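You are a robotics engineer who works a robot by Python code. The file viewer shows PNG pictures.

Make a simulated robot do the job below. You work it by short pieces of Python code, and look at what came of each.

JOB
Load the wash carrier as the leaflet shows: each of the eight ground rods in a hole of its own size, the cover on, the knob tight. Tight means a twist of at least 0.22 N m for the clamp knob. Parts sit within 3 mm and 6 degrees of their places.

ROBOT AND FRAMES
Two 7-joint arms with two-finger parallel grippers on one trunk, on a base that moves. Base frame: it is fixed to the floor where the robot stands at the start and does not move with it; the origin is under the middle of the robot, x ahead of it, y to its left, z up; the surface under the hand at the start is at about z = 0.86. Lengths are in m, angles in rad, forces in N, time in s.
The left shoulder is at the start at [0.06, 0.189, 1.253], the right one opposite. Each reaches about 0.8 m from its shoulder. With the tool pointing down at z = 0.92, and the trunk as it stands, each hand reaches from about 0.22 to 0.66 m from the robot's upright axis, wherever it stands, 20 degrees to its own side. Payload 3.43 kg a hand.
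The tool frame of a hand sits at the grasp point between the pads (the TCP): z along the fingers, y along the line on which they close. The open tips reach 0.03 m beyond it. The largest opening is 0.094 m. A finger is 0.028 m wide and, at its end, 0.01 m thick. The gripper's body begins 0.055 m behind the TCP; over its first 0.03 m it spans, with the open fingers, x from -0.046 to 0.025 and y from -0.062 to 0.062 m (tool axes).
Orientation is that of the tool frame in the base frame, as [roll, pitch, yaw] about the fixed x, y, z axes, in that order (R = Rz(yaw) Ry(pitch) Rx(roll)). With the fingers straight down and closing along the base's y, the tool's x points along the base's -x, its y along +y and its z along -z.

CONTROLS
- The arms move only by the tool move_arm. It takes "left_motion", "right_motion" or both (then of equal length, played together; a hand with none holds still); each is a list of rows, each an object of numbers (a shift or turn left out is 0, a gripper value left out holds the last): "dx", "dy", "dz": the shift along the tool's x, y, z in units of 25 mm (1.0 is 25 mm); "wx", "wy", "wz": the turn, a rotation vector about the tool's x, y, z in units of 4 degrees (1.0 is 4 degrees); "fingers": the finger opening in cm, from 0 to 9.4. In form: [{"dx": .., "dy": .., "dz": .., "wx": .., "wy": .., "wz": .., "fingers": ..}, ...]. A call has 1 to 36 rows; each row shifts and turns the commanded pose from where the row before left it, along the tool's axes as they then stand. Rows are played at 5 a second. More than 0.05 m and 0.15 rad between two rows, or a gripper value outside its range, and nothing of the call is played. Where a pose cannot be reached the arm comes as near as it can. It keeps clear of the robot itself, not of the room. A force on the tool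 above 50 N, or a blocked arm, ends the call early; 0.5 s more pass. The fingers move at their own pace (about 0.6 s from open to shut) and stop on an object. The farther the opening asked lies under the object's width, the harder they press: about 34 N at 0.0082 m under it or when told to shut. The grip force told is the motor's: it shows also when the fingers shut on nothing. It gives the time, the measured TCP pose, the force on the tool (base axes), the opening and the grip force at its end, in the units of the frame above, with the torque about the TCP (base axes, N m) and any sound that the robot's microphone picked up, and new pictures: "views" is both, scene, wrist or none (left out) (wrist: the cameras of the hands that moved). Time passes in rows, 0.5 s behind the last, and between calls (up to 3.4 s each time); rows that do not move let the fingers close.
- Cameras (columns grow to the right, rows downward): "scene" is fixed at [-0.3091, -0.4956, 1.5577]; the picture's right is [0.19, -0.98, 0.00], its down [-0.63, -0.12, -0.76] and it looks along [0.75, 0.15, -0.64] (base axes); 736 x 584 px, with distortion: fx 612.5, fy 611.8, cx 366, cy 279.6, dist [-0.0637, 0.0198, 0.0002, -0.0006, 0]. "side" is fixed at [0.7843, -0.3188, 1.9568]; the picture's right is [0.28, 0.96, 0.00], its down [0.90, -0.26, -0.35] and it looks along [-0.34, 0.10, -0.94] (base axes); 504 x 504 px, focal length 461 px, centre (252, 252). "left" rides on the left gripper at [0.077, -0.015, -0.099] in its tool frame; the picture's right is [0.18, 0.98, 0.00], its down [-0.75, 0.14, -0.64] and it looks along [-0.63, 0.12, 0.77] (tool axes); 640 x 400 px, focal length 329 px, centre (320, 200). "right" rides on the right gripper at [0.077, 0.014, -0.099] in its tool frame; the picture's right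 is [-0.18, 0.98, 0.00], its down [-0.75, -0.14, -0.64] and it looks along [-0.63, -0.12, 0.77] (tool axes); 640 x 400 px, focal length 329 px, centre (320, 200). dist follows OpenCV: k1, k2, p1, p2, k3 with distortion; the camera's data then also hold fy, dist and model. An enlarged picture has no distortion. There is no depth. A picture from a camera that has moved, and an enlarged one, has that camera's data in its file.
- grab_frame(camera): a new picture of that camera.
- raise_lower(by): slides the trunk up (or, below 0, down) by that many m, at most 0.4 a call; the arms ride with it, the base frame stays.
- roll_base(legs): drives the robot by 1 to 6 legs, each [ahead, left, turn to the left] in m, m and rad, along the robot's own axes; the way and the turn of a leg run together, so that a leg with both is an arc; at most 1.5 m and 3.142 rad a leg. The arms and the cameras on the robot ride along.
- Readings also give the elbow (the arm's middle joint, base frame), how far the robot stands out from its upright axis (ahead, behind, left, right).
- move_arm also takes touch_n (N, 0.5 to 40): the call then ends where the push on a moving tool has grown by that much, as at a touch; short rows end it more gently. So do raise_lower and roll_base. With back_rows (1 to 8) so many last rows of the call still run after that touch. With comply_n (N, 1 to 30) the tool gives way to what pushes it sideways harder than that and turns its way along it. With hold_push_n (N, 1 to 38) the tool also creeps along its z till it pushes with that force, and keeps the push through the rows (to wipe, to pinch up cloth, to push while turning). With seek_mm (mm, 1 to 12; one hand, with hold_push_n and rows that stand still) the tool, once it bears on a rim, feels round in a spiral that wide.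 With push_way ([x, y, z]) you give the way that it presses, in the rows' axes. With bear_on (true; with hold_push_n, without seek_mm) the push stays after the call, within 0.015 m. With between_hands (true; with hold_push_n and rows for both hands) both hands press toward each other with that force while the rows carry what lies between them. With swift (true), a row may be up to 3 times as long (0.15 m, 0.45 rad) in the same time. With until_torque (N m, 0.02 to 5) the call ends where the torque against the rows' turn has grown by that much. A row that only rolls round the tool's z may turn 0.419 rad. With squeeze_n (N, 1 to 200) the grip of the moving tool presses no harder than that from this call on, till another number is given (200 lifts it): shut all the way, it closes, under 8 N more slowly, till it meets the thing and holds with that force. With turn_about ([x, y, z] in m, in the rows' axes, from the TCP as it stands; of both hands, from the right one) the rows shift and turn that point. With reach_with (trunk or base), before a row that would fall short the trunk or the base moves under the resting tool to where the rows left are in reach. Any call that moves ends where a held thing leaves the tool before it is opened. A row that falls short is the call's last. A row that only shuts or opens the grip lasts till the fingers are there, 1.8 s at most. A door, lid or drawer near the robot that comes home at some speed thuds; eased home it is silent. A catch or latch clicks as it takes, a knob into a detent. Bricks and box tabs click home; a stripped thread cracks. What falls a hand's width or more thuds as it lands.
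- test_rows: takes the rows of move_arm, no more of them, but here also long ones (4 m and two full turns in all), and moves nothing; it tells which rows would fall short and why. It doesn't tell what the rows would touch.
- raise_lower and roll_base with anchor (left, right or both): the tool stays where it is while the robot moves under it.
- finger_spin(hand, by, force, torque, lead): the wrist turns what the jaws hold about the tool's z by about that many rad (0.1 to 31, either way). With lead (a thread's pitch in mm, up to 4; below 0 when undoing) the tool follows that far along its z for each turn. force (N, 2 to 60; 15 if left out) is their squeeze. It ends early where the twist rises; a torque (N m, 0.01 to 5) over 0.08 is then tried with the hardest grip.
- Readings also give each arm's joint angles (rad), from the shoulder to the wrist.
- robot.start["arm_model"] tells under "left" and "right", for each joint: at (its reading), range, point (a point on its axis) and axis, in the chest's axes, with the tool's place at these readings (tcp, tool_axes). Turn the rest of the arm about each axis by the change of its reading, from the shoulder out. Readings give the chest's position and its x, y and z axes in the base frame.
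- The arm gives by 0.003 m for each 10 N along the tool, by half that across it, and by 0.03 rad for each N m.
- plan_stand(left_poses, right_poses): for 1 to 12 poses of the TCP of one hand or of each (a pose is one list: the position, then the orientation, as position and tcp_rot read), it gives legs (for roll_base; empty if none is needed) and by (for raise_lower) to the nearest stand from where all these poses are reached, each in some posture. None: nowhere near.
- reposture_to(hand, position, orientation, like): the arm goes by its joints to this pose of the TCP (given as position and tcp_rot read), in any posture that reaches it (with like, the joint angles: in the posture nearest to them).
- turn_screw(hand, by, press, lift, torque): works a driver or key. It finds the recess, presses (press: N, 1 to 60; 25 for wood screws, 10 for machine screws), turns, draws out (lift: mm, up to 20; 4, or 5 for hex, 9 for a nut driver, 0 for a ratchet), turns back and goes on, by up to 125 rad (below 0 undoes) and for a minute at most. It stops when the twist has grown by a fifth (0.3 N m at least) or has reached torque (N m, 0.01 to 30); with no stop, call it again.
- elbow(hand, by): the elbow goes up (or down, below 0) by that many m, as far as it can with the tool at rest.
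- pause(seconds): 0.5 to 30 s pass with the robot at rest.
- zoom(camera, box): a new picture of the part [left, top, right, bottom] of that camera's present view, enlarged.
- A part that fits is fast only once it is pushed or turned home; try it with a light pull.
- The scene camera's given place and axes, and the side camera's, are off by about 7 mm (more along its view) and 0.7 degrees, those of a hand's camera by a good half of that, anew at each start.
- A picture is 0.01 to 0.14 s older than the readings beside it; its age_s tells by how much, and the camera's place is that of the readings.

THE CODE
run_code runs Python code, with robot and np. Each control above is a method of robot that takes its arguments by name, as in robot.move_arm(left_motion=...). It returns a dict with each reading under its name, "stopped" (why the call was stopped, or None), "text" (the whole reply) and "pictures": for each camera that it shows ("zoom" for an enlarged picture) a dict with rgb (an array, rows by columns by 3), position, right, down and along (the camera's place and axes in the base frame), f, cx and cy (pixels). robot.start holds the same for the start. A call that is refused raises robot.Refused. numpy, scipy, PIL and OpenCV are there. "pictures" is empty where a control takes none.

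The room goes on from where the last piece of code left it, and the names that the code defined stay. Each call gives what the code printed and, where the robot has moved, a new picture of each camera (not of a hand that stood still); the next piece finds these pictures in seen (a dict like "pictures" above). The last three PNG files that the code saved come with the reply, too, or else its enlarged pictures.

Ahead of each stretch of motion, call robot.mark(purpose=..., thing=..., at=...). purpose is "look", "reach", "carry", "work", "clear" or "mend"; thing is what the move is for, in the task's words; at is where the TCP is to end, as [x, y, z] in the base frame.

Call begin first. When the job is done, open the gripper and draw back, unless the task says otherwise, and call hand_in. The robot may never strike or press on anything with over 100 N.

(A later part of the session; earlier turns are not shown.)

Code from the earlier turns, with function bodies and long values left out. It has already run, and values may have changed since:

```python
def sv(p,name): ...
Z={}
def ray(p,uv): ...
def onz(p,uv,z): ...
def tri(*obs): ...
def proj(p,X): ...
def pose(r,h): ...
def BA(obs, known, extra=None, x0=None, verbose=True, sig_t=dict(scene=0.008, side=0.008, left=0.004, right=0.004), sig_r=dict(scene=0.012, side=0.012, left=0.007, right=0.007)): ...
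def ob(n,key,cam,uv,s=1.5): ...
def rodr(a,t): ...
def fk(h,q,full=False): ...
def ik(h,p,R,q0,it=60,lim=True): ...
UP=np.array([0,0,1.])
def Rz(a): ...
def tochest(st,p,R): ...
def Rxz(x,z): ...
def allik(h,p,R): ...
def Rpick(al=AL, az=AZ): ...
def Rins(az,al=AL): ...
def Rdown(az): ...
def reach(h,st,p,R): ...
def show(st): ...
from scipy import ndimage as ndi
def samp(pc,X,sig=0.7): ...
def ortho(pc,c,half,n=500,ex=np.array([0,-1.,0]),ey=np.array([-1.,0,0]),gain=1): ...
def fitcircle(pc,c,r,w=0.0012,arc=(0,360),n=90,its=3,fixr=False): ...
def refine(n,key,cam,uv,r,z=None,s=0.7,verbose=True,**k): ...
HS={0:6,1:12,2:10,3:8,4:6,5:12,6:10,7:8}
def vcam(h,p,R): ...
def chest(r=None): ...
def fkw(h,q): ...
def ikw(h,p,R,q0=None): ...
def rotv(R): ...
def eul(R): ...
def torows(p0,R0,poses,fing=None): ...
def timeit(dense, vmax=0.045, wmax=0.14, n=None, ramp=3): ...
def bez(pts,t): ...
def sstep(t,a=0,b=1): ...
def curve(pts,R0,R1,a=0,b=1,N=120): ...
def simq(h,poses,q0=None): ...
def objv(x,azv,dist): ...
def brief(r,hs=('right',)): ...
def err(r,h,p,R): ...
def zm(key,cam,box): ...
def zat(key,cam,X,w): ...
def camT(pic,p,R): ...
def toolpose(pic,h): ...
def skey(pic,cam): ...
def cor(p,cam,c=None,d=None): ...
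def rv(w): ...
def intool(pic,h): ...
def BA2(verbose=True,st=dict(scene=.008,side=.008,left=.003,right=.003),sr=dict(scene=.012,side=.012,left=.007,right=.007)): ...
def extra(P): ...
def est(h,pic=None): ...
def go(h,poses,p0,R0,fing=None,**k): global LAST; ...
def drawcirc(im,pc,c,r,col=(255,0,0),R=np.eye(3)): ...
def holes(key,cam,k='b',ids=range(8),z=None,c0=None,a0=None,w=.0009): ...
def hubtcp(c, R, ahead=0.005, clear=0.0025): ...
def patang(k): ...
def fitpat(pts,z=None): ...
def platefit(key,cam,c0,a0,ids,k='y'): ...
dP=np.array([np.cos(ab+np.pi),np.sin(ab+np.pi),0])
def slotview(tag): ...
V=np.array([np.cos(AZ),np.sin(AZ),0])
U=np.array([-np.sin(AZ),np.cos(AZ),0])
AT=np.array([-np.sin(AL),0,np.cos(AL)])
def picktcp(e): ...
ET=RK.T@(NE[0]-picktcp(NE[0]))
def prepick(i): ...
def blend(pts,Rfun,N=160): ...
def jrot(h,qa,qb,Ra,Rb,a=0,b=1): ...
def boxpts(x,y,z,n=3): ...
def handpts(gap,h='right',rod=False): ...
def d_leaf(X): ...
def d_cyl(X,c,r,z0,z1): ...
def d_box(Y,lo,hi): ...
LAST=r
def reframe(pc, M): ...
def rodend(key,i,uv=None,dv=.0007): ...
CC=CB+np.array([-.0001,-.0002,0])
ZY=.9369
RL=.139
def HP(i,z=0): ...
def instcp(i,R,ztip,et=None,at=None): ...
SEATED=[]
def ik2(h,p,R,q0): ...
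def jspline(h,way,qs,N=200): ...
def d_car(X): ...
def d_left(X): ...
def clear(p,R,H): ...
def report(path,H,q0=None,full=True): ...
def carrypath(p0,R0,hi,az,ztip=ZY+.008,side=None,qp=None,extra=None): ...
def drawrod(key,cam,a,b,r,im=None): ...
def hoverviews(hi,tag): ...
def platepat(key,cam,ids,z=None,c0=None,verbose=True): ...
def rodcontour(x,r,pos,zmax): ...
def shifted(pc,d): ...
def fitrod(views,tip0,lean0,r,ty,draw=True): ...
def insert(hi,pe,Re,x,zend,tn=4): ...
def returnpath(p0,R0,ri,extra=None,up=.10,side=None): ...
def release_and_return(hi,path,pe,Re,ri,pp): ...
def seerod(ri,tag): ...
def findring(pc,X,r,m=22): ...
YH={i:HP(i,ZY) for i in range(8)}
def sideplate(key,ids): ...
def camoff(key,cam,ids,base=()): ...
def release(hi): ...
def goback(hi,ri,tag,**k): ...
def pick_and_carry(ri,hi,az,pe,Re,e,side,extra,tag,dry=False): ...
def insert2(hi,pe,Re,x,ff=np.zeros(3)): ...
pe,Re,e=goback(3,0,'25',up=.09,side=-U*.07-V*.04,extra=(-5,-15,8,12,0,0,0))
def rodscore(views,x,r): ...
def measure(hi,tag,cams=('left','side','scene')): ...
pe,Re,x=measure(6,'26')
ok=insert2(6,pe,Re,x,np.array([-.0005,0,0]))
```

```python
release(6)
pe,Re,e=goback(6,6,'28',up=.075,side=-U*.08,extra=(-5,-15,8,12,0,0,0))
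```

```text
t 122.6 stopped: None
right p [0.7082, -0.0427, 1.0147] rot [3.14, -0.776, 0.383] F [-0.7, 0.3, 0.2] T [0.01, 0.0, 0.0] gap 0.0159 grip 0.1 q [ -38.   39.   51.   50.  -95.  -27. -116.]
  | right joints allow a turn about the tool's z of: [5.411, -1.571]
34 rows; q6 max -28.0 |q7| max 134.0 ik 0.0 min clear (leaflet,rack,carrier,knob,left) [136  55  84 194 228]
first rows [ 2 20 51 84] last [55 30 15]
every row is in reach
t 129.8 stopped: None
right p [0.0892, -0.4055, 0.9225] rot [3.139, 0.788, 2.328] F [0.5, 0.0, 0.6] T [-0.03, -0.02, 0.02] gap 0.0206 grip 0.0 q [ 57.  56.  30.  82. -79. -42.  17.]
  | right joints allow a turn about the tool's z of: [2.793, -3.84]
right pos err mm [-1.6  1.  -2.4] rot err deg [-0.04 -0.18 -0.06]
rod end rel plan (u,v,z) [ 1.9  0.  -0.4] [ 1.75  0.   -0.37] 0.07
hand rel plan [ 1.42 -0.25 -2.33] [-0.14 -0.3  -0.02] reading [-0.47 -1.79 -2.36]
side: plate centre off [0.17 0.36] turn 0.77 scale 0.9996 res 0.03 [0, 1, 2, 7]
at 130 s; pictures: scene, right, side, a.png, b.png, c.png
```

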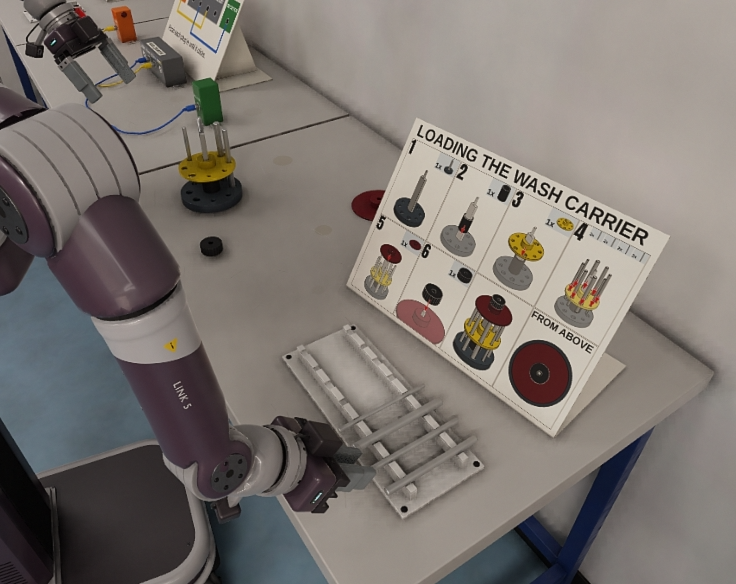

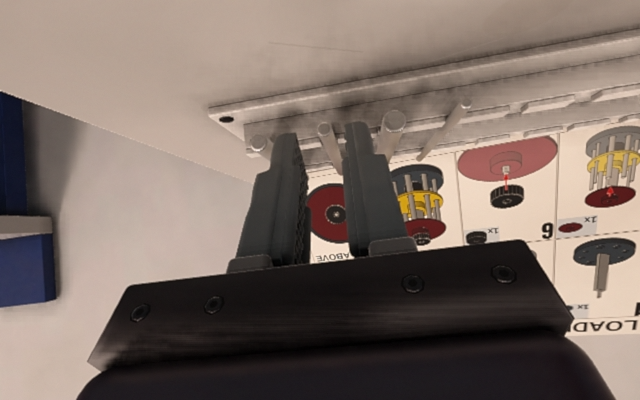

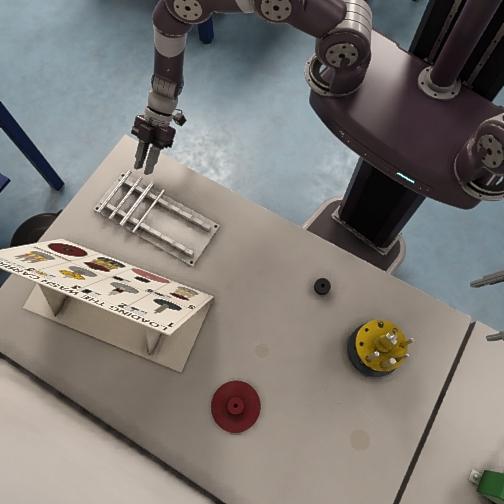

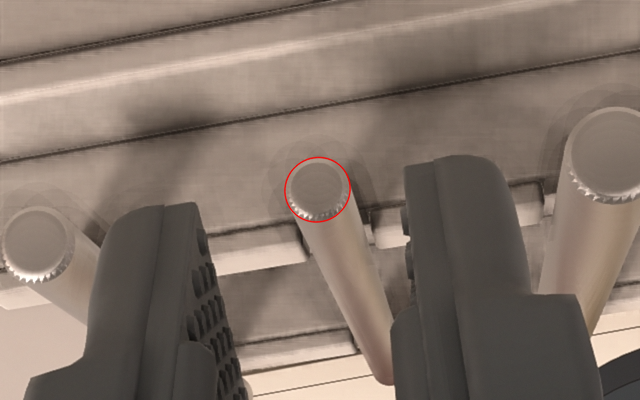

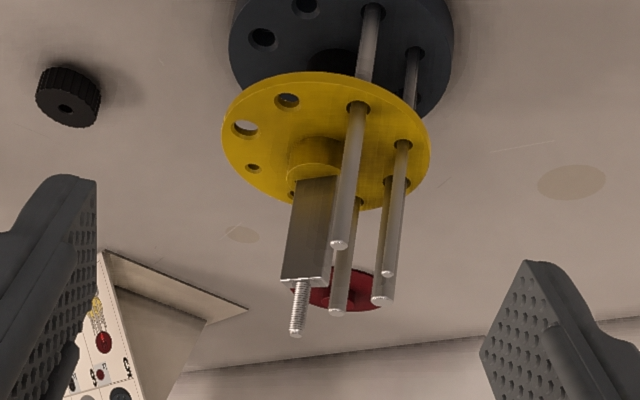

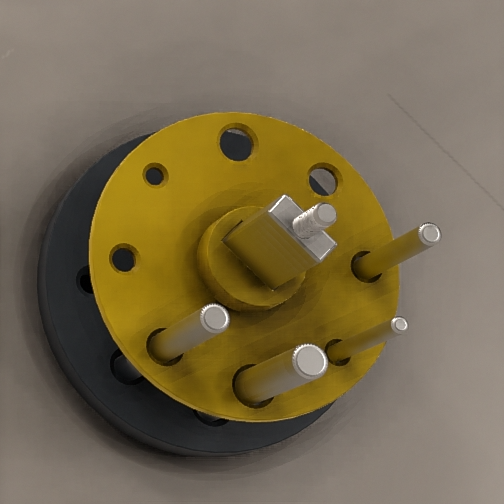

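```python
pe,Re,x=pick_and_carry(6,7,25,pe,Re,e,-U*.07,(-5,-15,8,12,0,0,0),'29')
```

```text
33 rows; q6 max -31.0 |q7| max 129.0 ik 0.0 min clear (leaflet,rack,carrier,knob,left) [ 93  78  39 103 204]
carrier clearance, last rows [120 109  96  81  63  39  21   7] left 174
seat [246 337   9 146 166]
every row is in reach
t 132.3 stopped: None
right p [0.1088, -0.4246, 0.9009] rot [3.14, 0.775, 2.33] F [0.0, -0.4, 0.1] T [-0.01, -0.05, 0.03] gap 0.0066 grip 34.8 q [ 53.  61.  29.  77. -77. -40.  19.]
  | right joints allow a turn about the tool's z of: [2.793, -4.014]
right pos err mm [-0.3 -1.4  1.2] rot err deg [0.48 0.36 0.01]
t 139.9 stopped: None
right p [0.6754, -0.0475, 1.0918] rot [-3.132, -0.779, 0.432] F [-0.5, 0.3, 0.7] T [-0.01, 0.01, -0.01] gap 0.0066 grip 33.8 q [ -35.   24.   47.   66. -103.  -32. -112.]
  | right joints allow a turn about the tool's z of: [5.236, -1.571]
right pos err mm [ 1.5 -0.   0.3] rot err deg [0.2  0.5  0.14]
by hand pose: tip [ 0.34 -0.05  6.89] lean deg [ 0.51 -0.16]
h_left29 plate {0: [0.1, -0.2], 1: [0.3, -0.1], 2: [0.3, -0.4]} base {}
h_scene29 plate {0: [0.0, -0.0], 1: [0.1, -0.1], 2: [0.1, -0.1]} base {}
[(np.float32(32.1), [0.1, 0.3, 7.8]), (np.float32(32.1), [0.2, 0.3, 7.9]), (np.float32(32.0), [0.2, 0.3, 7.8]), (np.float32(32.0), [0.2, 0.3, 7.9])]
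by outline:   tip [0.2  0.32 7.83] lean deg [ 0.47 -0.16] | plate hole [0.73 0.18]
at 140 s; pictures: scene, right, side, a.png, b.png
```

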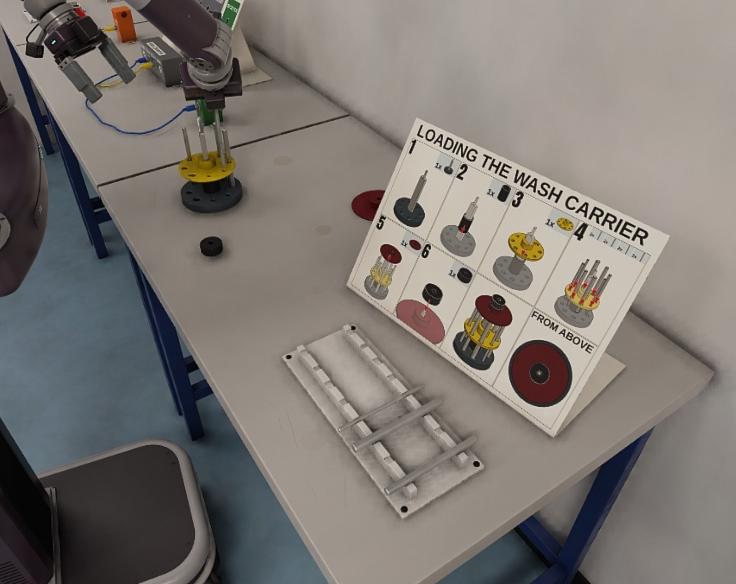

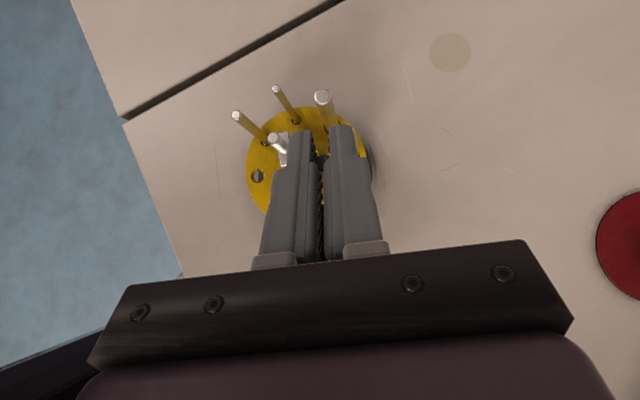

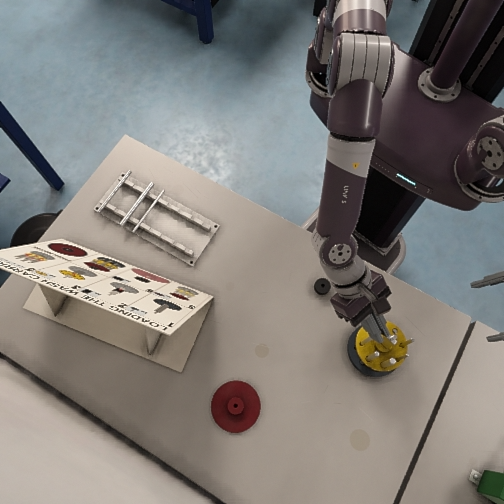

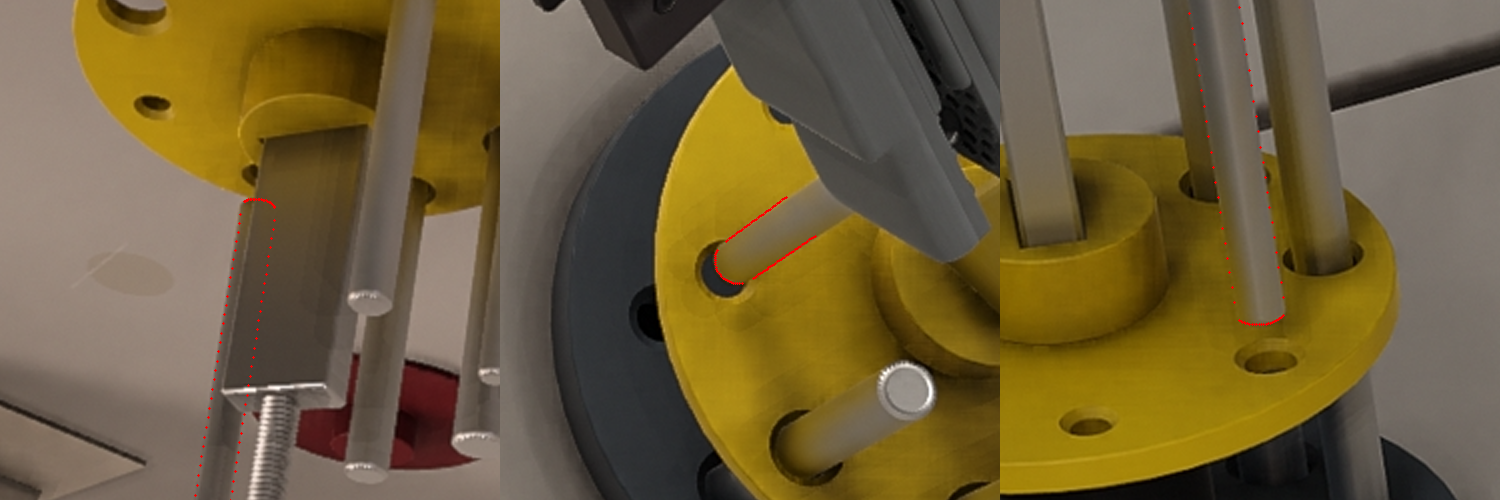

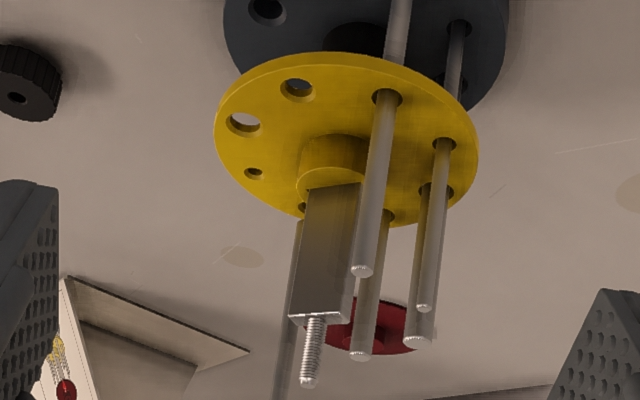

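```python
ok=insert2(7,pe,Re,x); print(ok); assert ok
release(7)
pe,Re,e=goback(7,7,'30',up=.075,side=-U*.08,extra=(-5,-15,8,12,0,0,0))
```

```text
t 142.5 stopped: None
right p [0.6744, -0.0482, 1.033] rot [3.141, -0.786, 0.437] F [0.0, 1.3, -1.1] T [0.08, 0.04, -0.01] gap 0.0066 grip 34.4 q [ -34.   30.   54.   59.  -94.  -31. -122.]
  | right joints allow a turn about the tool's z of: [5.411, -1.396]
tip rel base hole [ 0.6 -0.9  4.9] lean [-0.07  0.04]
trim [-0.2  0.8  0. ]
t 143.8 stopped: None
right p [0.6727, -0.0464, 1.017] rot [3.138, -0.791, 0.439] F [0.5, 0.9, 5.2] T [0.17, -0.11, 0.01] gap 0.0066 grip 34.0 q [ -34.   32.   56.   56.  -91.  -31. -125.]
  | right joints allow a turn about the tool's z of: [5.585, -1.396]
tip rel base hole [ -0.3   0.9 -11. ] lean [-0.38  0.03]
True
t 145.3 stopped: None
right p [0.6731, -0.0482, 1.0139] rot [3.141, -0.789, 0.437] F [-0.5, 0.2, 0.4] T [0.02, 0.0, 0.03] gap 0.0136 grip 0.1 q [ -34.   33.   55.   56.  -92.  -31. -125.]
  | right joints allow a turn about the tool's z of: [5.585, -1.396]
35 rows; q6 max -32.0 |q7| max 142.0 ik 0.0 min clear (leaflet,rack,carrier,knob,left) [141  55  85 187 238]
first rows [ 3 19 56 85] last [55 30 16]
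every row is in reach
t 153.3 stopped: None
right p [0.065, -0.4306, 0.9256] rot [3.14, 0.787, 2.329] F [-0.2, 0.9, -0.1] T [0.01, 0.0, 0.0] gap 0.0227 grip 0.1 q [ 58.  60.  24.  78. -87. -41.  26.]
  | right joints allow a turn about the tool's z of: [2.618, -4.014]
right pos err mm [ 0.3  0.7 -0.3] rot err deg [-0.02 -0.11 -0.04]
rod end rel plan (u,v,z) [ 1.1  0.  -1.5] [ 0.74  0.   -1.46] 0.07
hand rel plan [ 1.91 -0.55 -1.4 ] [-0.09 -0.23  0.08] reading [ 0.7  -0.27 -0.26]
side: plate centre off [0.05 0.22] turn 0.27 scale 0.9996 res 0.04 [0, 1, 2]
at 153 s; pictures: scene, right, side, a.png, b.png, c.png
```

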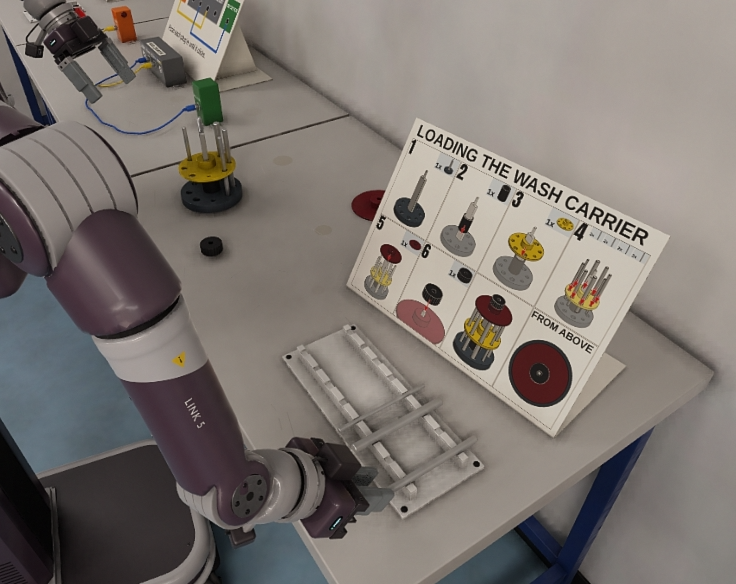

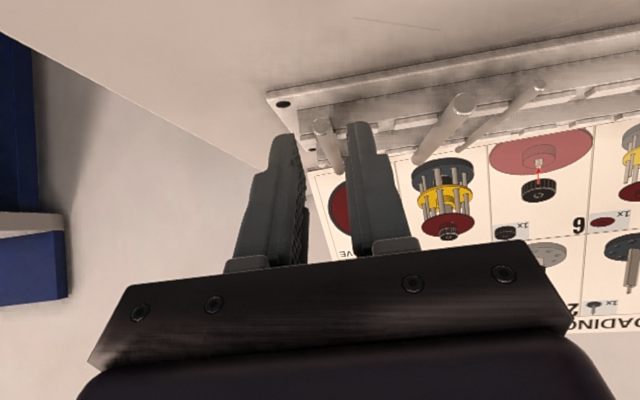

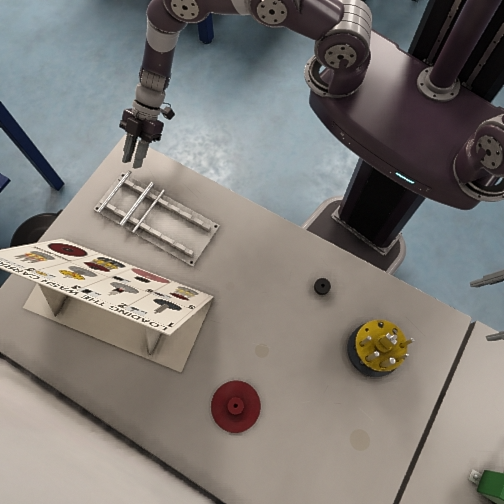

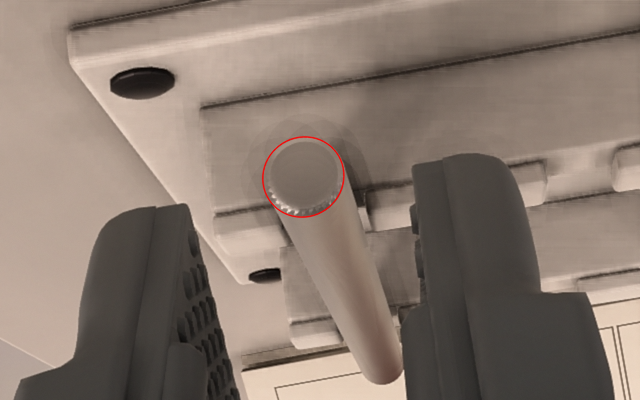

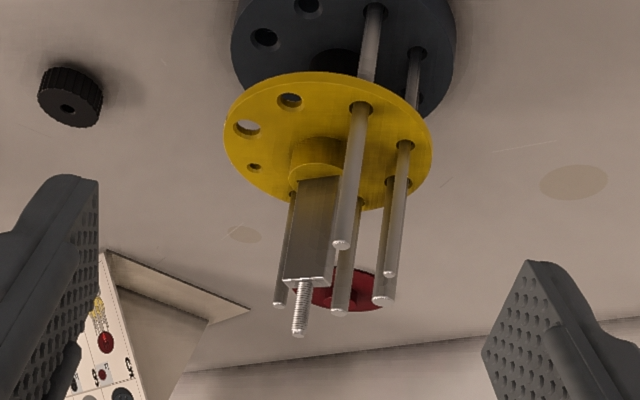

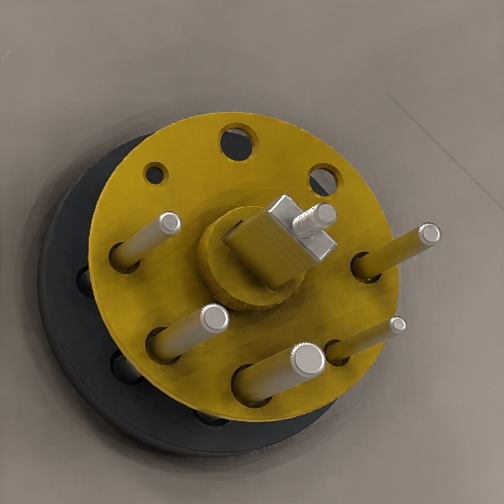

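```python
pe,Re,x=pick_and_carry(7,2,27,pe,Re,e,-U*.065-V*.03,(-5,-15,8,12,0,0,0),'31')
```

```text
34 rows; q6 max -28.0 |q7| max 137.0 ik 0.0 min clear (leaflet,rack,carrier,knob,left) [ 84  77  36 100 116]
carrier clearance, last rows [89 79 67 56 45 36 21  7] left 93
seat [317 374   9 157  89]
every row is in reach
t 155.0 stopped: None
right p [0.0828, -0.4502, 0.9002] rot [-3.138, 0.781, 2.327] F [0.7, -1.1, 0.7] T [0.01, 0.01, 0.0] gap 0.0089 grip 34.3 q [ 55.  65.  23.  73. -85. -40.  27.]
  | right joints allow a turn about the tool's z of: [2.618, -4.014]
right pos err mm [ 0.5 -1.5  0.5] rot err deg [ 0.08  0.28 -0.37]
t 162.9 stopped: None
right p [0.6704, 0.0305, 1.09] rot [-3.135, -0.783, 0.466] F [-0.2, 0.9, -0.7] T [-0.01, 0.0, 0.01] gap 0.0089 grip 33.9 q [ -44.   17.   54.   69.  -94.  -27. -116.]
  | right joints allow a turn about the tool's z of: [5.411, -1.571]
right pos err mm [ 1.9 -2.7 -1.5] rot err deg [ 0.18  0.24 -0.03]
by hand pose: tip [ 0.88 -3.02  5.46] lean deg [ 0.27 -0.18]
h_left31 plate {0: [0.8, 0.4], 1: [1.1, 0.5]} base {1: [1.2, 0.6]}
h_scene31 plate {0: [-0.2, -0.1], 1: [-0.1, -0.1]} base {}
[(np.float32(33.3), [0.6, -3.3, 6.9]), (np.float32(33.3), [0.6, -3.2, 6.9]), (np.float32(33.3), [0.6, -3.3, 6.9]), (np.float32(33.3), [0.6, -3.3, 6.9])]
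by outline:   tip [ 0.6  -3.27  6.88] lean deg [ 0.32 -0.07] | plate hole [-0.14  0.13]
at 163 s; pictures: scene, right, side, a.png, b.png
```

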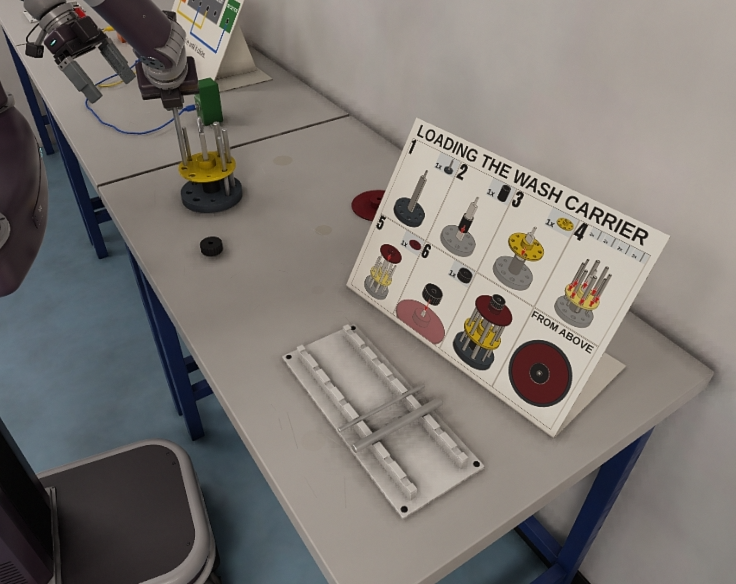

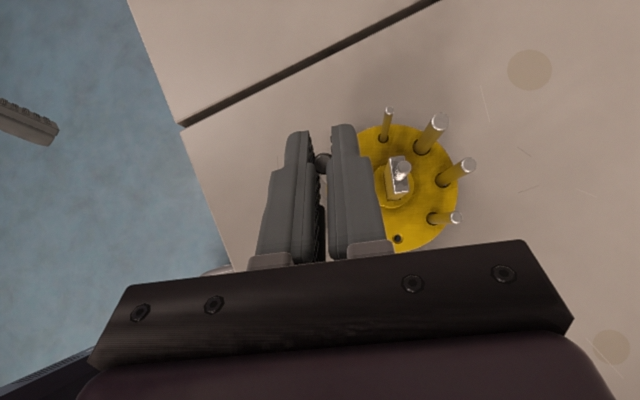

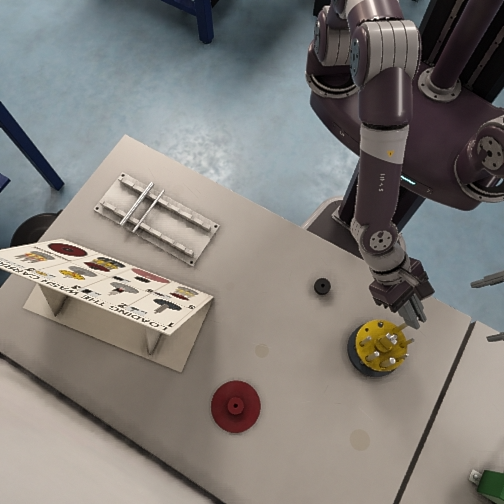

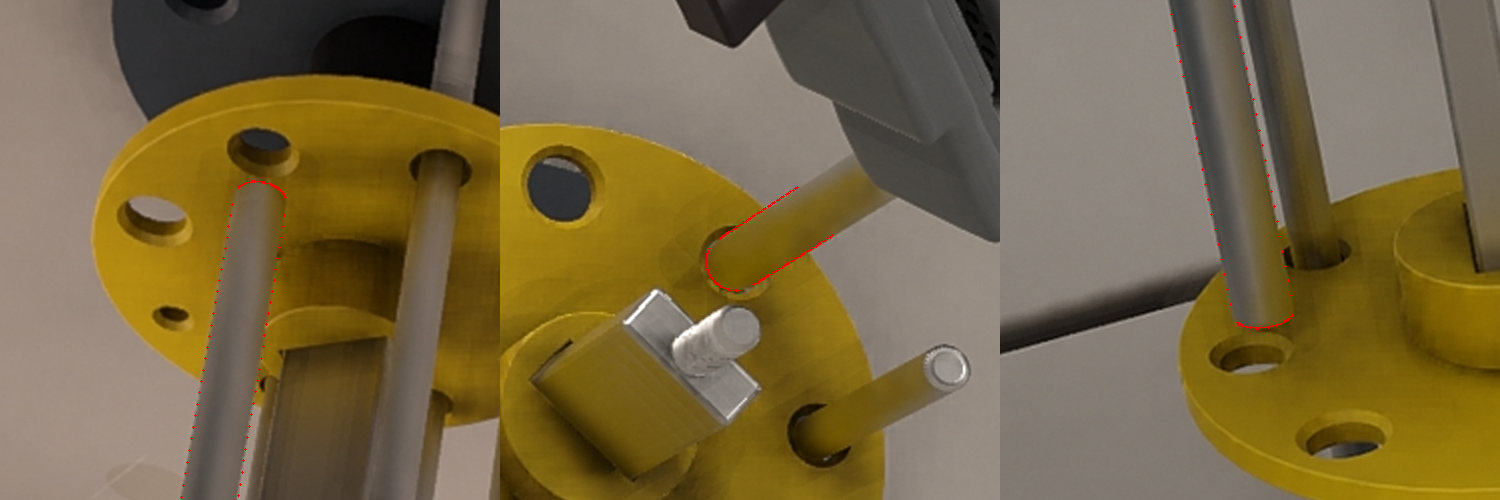

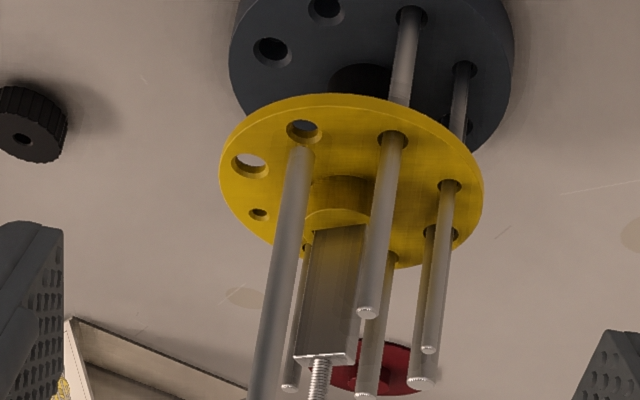

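```python
ok=insert2(2,pe,Re,x,np.array([0,.0007,0])); print(ok); assert ok
release(2)
pe,Re,e=goback(2,5,'32',up=.08,side=-U*.08-V*.02,extra=(-5,-15,8,12,0,0,0))
```

```text
t 165.8 stopped: None
right p [0.6687, 0.0353, 1.0353] rot [-3.141, -0.785, 0.466] F [-0.1, -0.9, -1.8] T [-0.1, 0.01, -0.03] gap 0.0089 grip 34.2 q [ -45.   21.   64.   59.  -86.  -26. -124.]
  | right joints allow a turn about the tool's z of: [5.585, -1.396]
tip rel base hole [-0.5  1.1  8. ] lean [0.11 0.1 ]
trim [ 0.3 -0.9  0. ]
t 167.5 stopped: stopped in row 2 (right hand): the force on the tool changed by as much as was asked; the commanded pose now lies on the row's line, as far along as the tool got
right p [0.6681, 0.0326, 1.0155] rot [-3.139, -0.788, 0.466] F [0.5, 0.8, -0.1] T [-0.05, 0.01, 0.02] gap 0.0089 grip 34.1 q [ -44.   24.   66.   56.  -83.  -27. -127.]
  | right joints allow a turn about the tool's z of: [5.76, -1.222]
  | stopped in row 2 (right hand): the force on the tool changed by as much as was asked; the commanded pose now lies on the row's line, as far along as the tool got
tip rel base hole [ -0.8  -1.2 -11.8] lean [-0.01 -0.05]
True
t 168.3 stopped: None
right p [0.668, 0.033, 1.0144] rot [-3.14, -0.787, 0.466] F [0.2, -0.3, 0.1] T [0.01, -0.03, 0.02] gap 0.0161 grip 0.1 q [ -45.   24.   66.   55.  -83.  -27. -127.]
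  | right joints allow a turn about the tool's z of: [5.76, -1.222]
35 rows; q6 max -30.0 |q7| max 152.0 ik 0.0 min clear (leaflet,rack,carrier,knob,left) [187  56  69 166 149]
first rows [ 3 20 43 69] last [56 31 16]
every row is in reach
t 176.6 stopped: None
right p [0.118, -0.382, 0.929] rot [3.138, 0.784, 2.331] F [0.7, 0.5, -0.3] T [0.02, 0.01, -0.01] gap 0.0249 grip 0.0 q [ 54.  49.  35.  89. -72. -42.  10.]
  | right joints allow a turn about the tool's z of: [2.967, -3.665]
right pos err mm [ 1.1 -0.3  2.1] rot err deg [ 0.16 -0.05  0.15]
rod end rel plan (u,v,z) [ 0.8  0.  -1.7] [ 0.69  0.   -1.68] 0.07
hand rel plan [ 1.25 -0.11  1.26] [ 0.1  -0.07  0.22] reading [0.6  1.02 2.14]
side: plate centre off [0.04 0.52] turn 0.16 scale 1.0003 res 0.0 [0, 1]
at 177 s; pictures: scene, right, side, a.png, b.png, c.png
```

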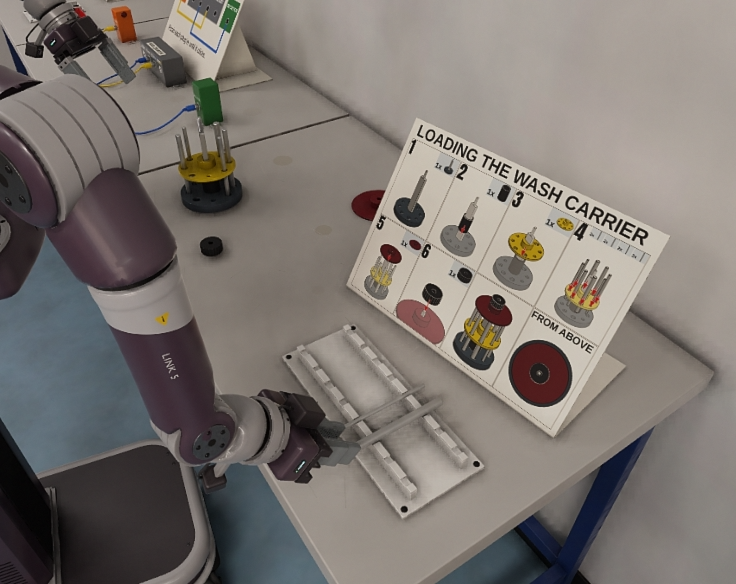

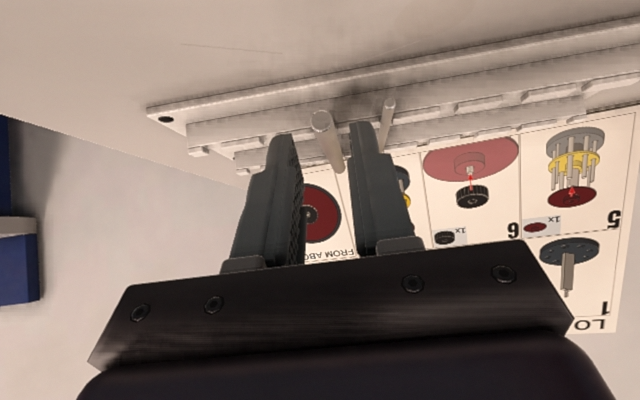

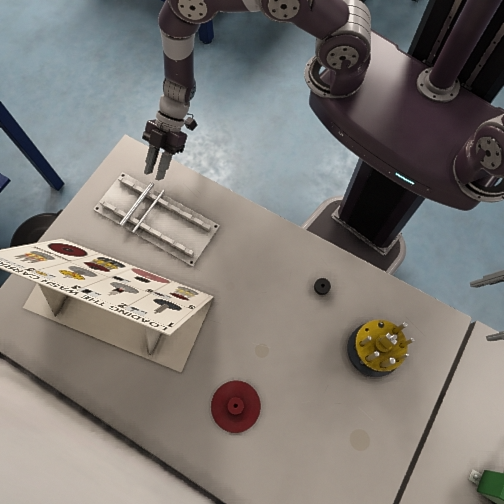

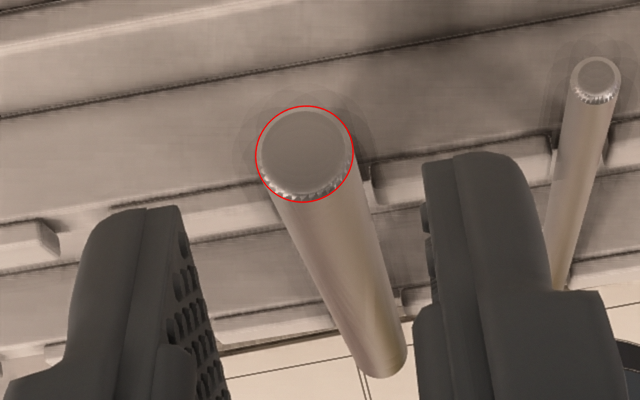

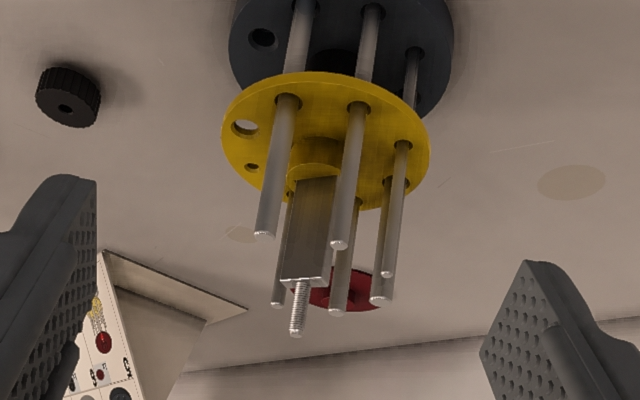

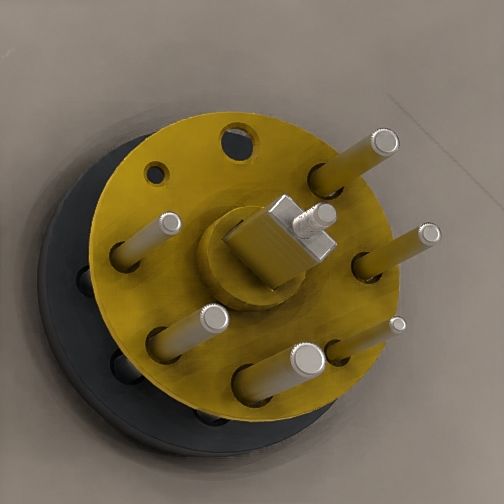

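```python
pe,Re,x=pick_and_carry(5,1,25,pe,Re,e,-U*.065-V*.025,(-5,-15,8,12,0,0,0),'33')
```

```text
33 rows; q6 max -29.0 |q7| max 141.0 ik 0.0 min clear (leaflet,rack,carrier,knob,left) [ 99  79  39  95 144]
carrier clearance, last rows [113 103  91  76  59  39  21   7] left 121
seat [300 350   7 144 117]
every row is in reach
t 178.3 stopped: None
right p [0.1342, -0.4006, 0.9007] rot [3.139, 0.791, 2.325] F [-1.1, -0.3, 0.0] T [-0.01, -0.06, 0.01] gap 0.0108 grip 33.4 q [ 50.  56.  34.  82. -68. -42.  10.]
  | right joints allow a turn about the tool's z of: [2.793, -3.84]
right pos err mm [-0.2 -1.5  0.3] rot err deg [-0.16 -0.3  -0.23]
t 186.1 stopped: None
right p [0.6489, 0.0064, 1.0911] rot [3.134, -0.779, 0.445] F [0.2, 0.9, -0.9] T [0.01, -0.02, 0.0] gap 0.0107 grip 33.8 q [ -41.   13.   57.   72.  -92.  -27. -120.]
  | right joints allow a turn about the tool's z of: [5.411, -1.396]
right pos err mm [ 2.7 -1.8 -0.4] rot err deg [-0.44  0.2   0.19]
by hand pose: tip [ 2.42 -2.86  6.24] lean deg [0.3  0.44]
h_left33 plate {0: [0.3, 0.6]} base {1: [0.2, 0.6]}
h_scene33 plate {0: [-0.1, 0.0]} base {}
[(np.float32(36.8), [2.3, -2.5, 7.6]), (np.float32(36.8), [2.4, -2.5, 7.6]), (np.float32(36.7), [2.4, -2.5, 7.6]), (np.float32(36.7), [2.3, -2.5, 7.6])]
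by outline:   tip [ 2.37 -2.48  7.61] lean deg [-0.07  0.29] | plate hole [0.  0.4]
at 186 s; pictures: scene, right, side, a.png, b.png
```

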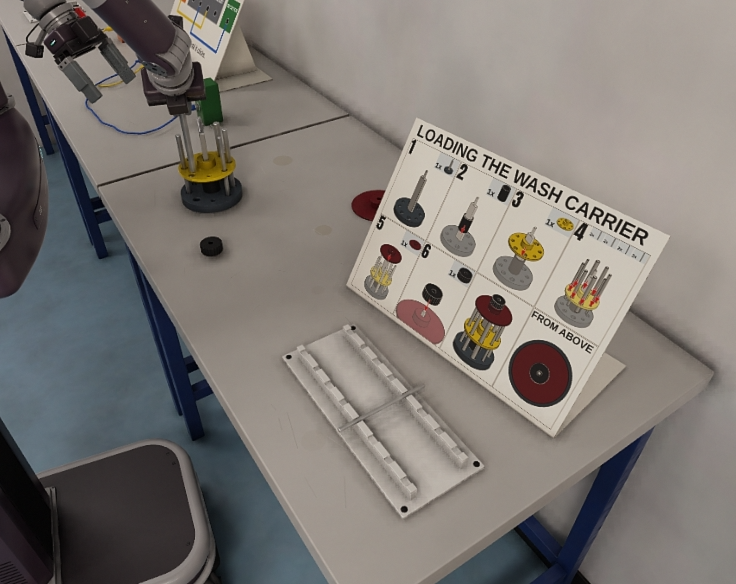

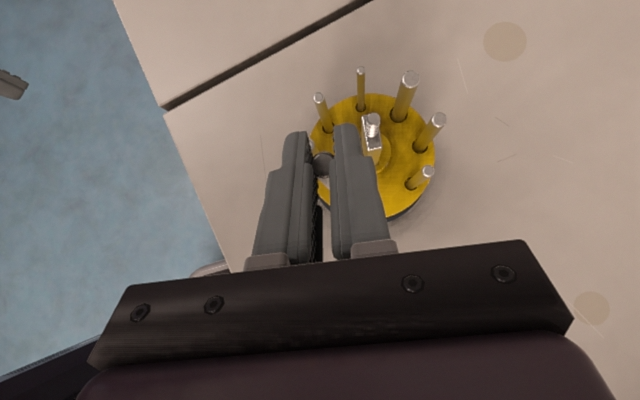

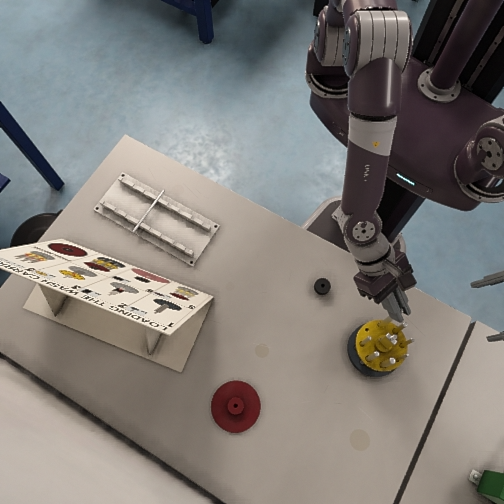

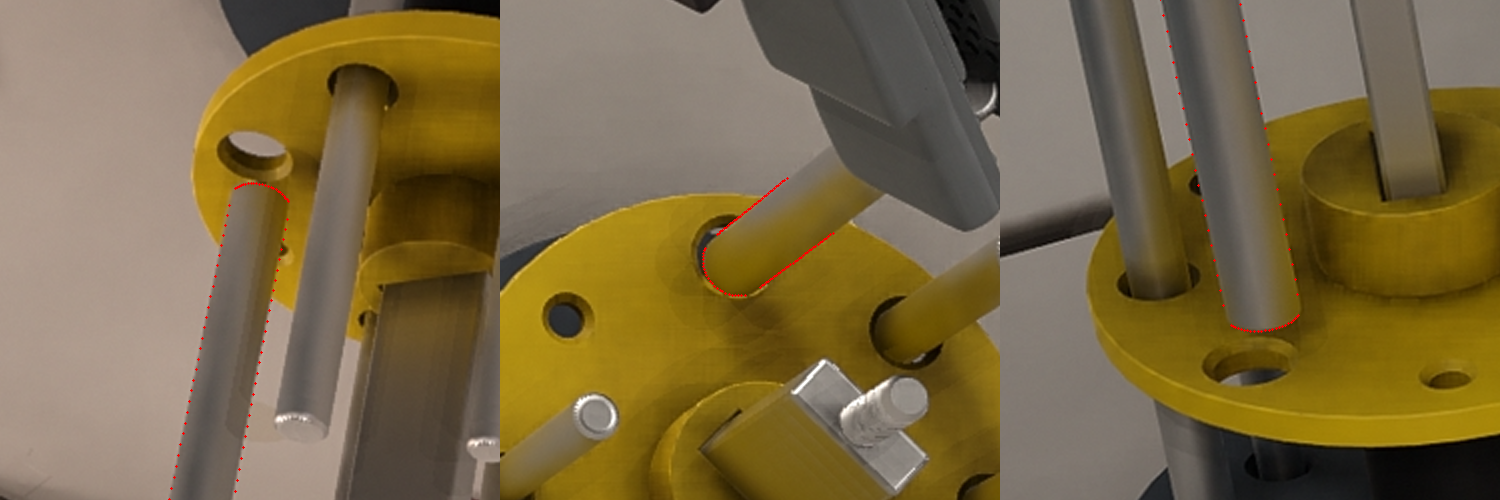

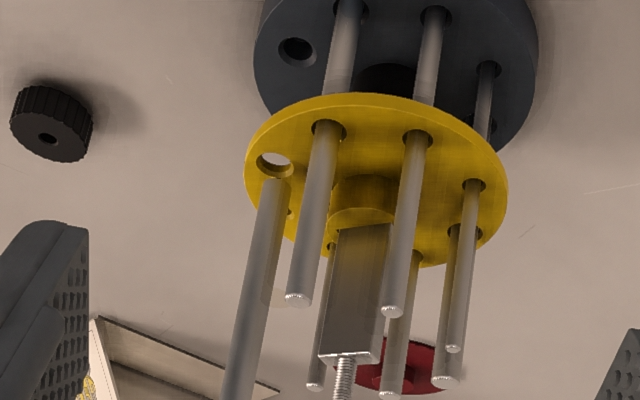

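```python
ok=insert2(1,pe,Re,x); print(ok); assert ok
release(1)
pe,Re,e=goback(1,4,'34',up=.075,side=-U*.08-V*.01,extra=(-5,-15,8,12,0,0,0))
```

```text
t 188.8 stopped: None
right p [0.6447, 0.0088, 1.0337] rot [3.14, -0.787, 0.437] F [2.5, -0.1, -0.9] T [-0.06, -0.3, -0.01] gap 0.0107 grip 34.5 q [ -41.   17.   68.   62.  -83.  -28. -129.]
  | right joints allow a turn about the tool's z of: [5.76, -1.222]
tip rel base hole [-1.   0.9  6.1] lean [-0.38 -0.13]
trim [ 1.1 -0.5  0. ]
t 189.9 stopped: None
right p [0.6451, 0.0079, 1.0152] rot [-3.136, -0.783, 0.432] F [0.1, -0.3, 5.5] T [0.0, -0.12, -0.02] gap 0.0108 grip 34.3 q [ -41.   20.   69.   59.  -81.  -28. -131.]
  | right joints allow a turn about the tool's z of: [5.76, -1.047]
tip rel base hole [ -1.5   0.5 -12.4] lean [-0.05 -0.29]
True
t 191.0 stopped: None
right p [0.6454, 0.0078, 1.0152] rot [-3.135, -0.781, 0.432] F [-0.6, 0.4, 0.5] T [0.05, 0.04, 0.02] gap 0.0178 grip 0.2 q [ -41.   20.   69.   59.  -82.  -28. -131.]
  | right joints allow a turn about the tool's z of: [5.76, -1.047]
35 rows; q6 max -31.0 |q7| max 155.0 ik 0.0 min clear (leaflet,rack,carrier,knob,left) [201  54  83 163 180]
first rows [ 3 20 57 83] last [54 29 14]
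every row is in reach
t 199.1 stopped: None
right p [0.1437, -0.3546, 0.9207] rot [3.141, 0.789, 2.33] F [0.4, -0.1, 0.2] T [0.02, -0.01, -0.01] gap 0.0187 grip 0.0 q [ 51.  46.  42.  91. -63. -45.   2.]
  | right joints allow a turn about the tool's z of: [2.967, -3.491]
right pos err mm [ 0.7  2.3 -3.2] rot err deg [-0.13 -0.16 -0.03]
rod end rel plan (u,v,z) [ 1.6  0.  -1.1] [ 1.52  0.   -1.14] 0.1
hand rel plan [ 3.51 -1.33 -3.84] [-0.22 -0.26  0.02] reading [ 2.1  -1.13 -3.16]
side: too few holes [0]
at 199 s; pictures: scene, right, side, a.png, b.png, c.png
```

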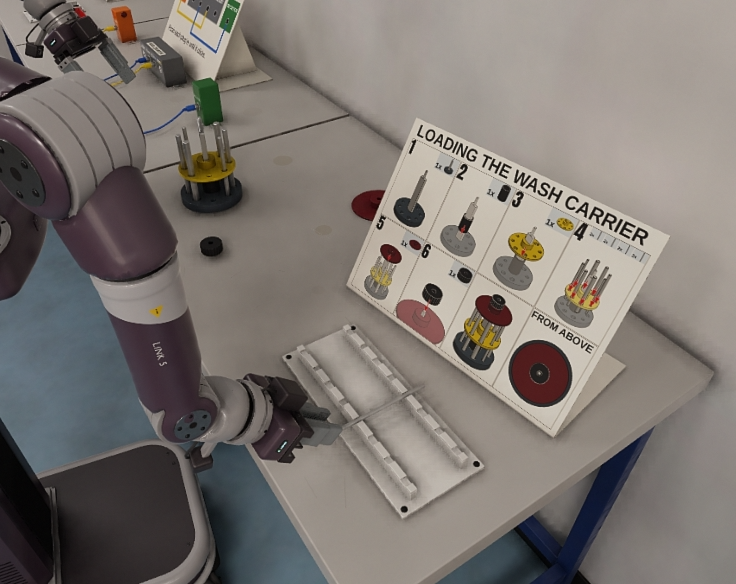

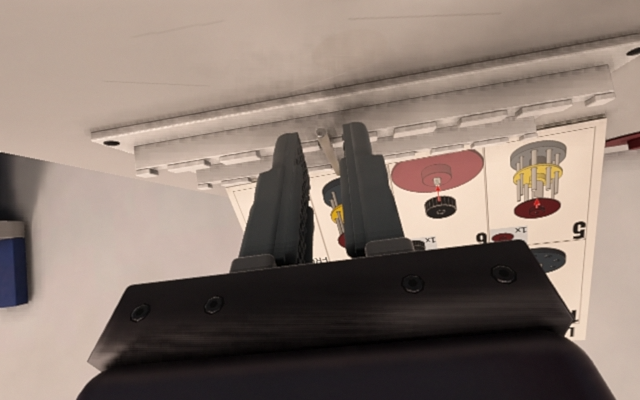

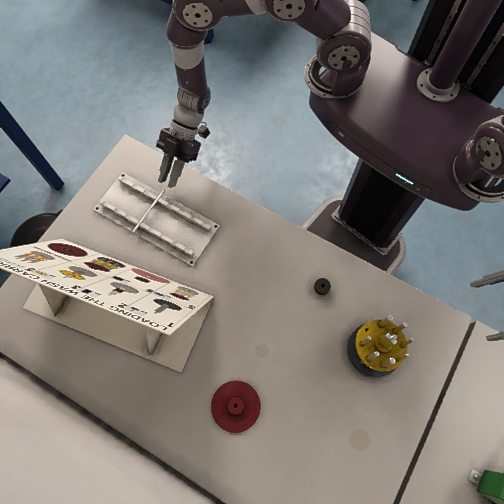

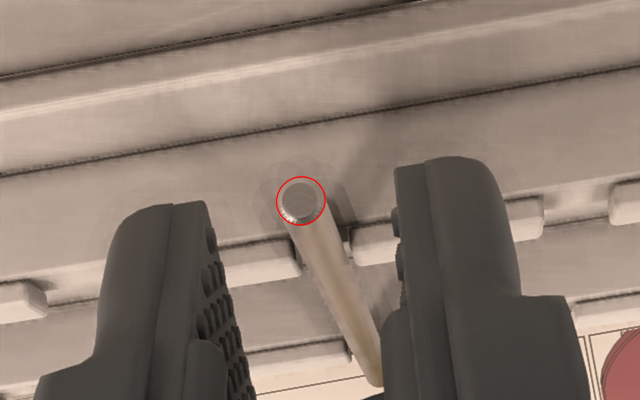

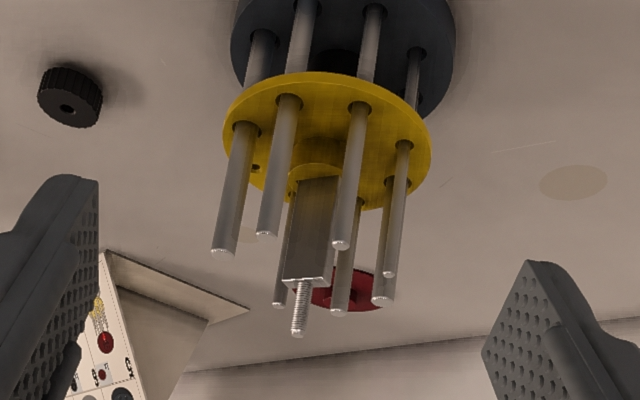

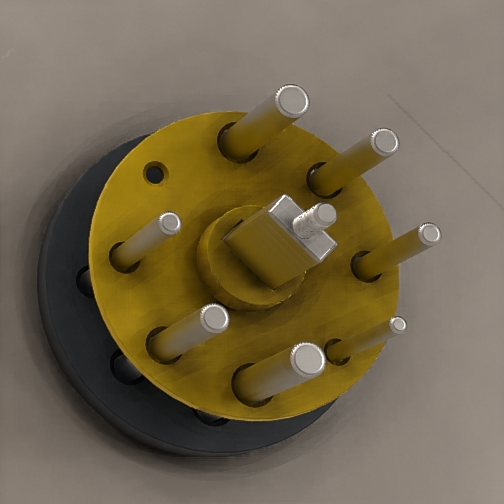

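```python
c=findring(cor(Z['c_sd34'],'side'),HP(0,ZY),.0048); YH[0]=c; print((c-HP(0,ZY))*1e3)
_m=measure
def measure(hi,tag): 
    out=_m(hi,tag,('side','scene')); zat('h_left'+tag,'left',(HP(hi)+CC)/2+UP*.945,260); return out
pe,Re,x=pick_and_carry(4,0,26,pe,Re,e,-dP*.07,(-5,-15,8,12,0,0,0),'35')
measure=_m
```

```text
[-0.0259  0.143   0.    ]
33 rows; q6 max -31.0 |q7| max 136.0 ik 0.0 min clear (leaflet,rack,carrier,knob,left) [100  77  41  93 180]
carrier clearance, last rows [119 109  97  83  65  41  21   7] left 156
seat [266 334  10 141 149]
every row is in reach
t 200.8 stopped: None
right p [0.1605, -0.3757, 0.8991] rot [3.132, 0.782, 2.327] F [-0.1, 0.0, 0.5] T [-0.01, -0.01, -0.02] gap 0.0044 grip 33.7 q [ 47.  51.  40.  85. -61. -43.   5.]
  | right joints allow a turn about the tool's z of: [2.967, -3.491]
right pos err mm [-0.6 -1.9  1.1] rot err deg [ 0.41 -0.15  0.17]
t 208.6 stopped: None
right p [0.6477, -0.0305, 1.093] rot [-3.141, -0.786, 0.449] F [0.0, 0.6, -0.4] T [-0.02, 0.0, 0.0] gap 0.0044 grip 34.1 q [ -35.   17.   53.   72.  -97.  -31. -119.]
  | right joints allow a turn about the tool's z of: [5.411, -1.396]
right pos err mm [-0.9 -4.9  1.5] rot err deg [ 0.04 -0.02 -0.25]
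by hand pose: tip [-1.15 -4.31  8.45] lean deg [ 0.2  -0.07]
h_scene35 plate {} base {}
[(np.float32(23.3), [-0.5, -3.9, 9.8]), (np.float32(23.3), [-0.5, -3.9, 9.8]), (np.float32(23.3), [-0.5, -3.9, 9.8]), (np.float32(23.1), [-0.6, -3.9, 9.8])]
by outline:   tip [-0.55 -3.93  9.79] lean deg [ 0.08 -0.05] | plate hole [-0.03  0.14]
at 209 s; pictures: scene, right, side, a.png, b.png
```

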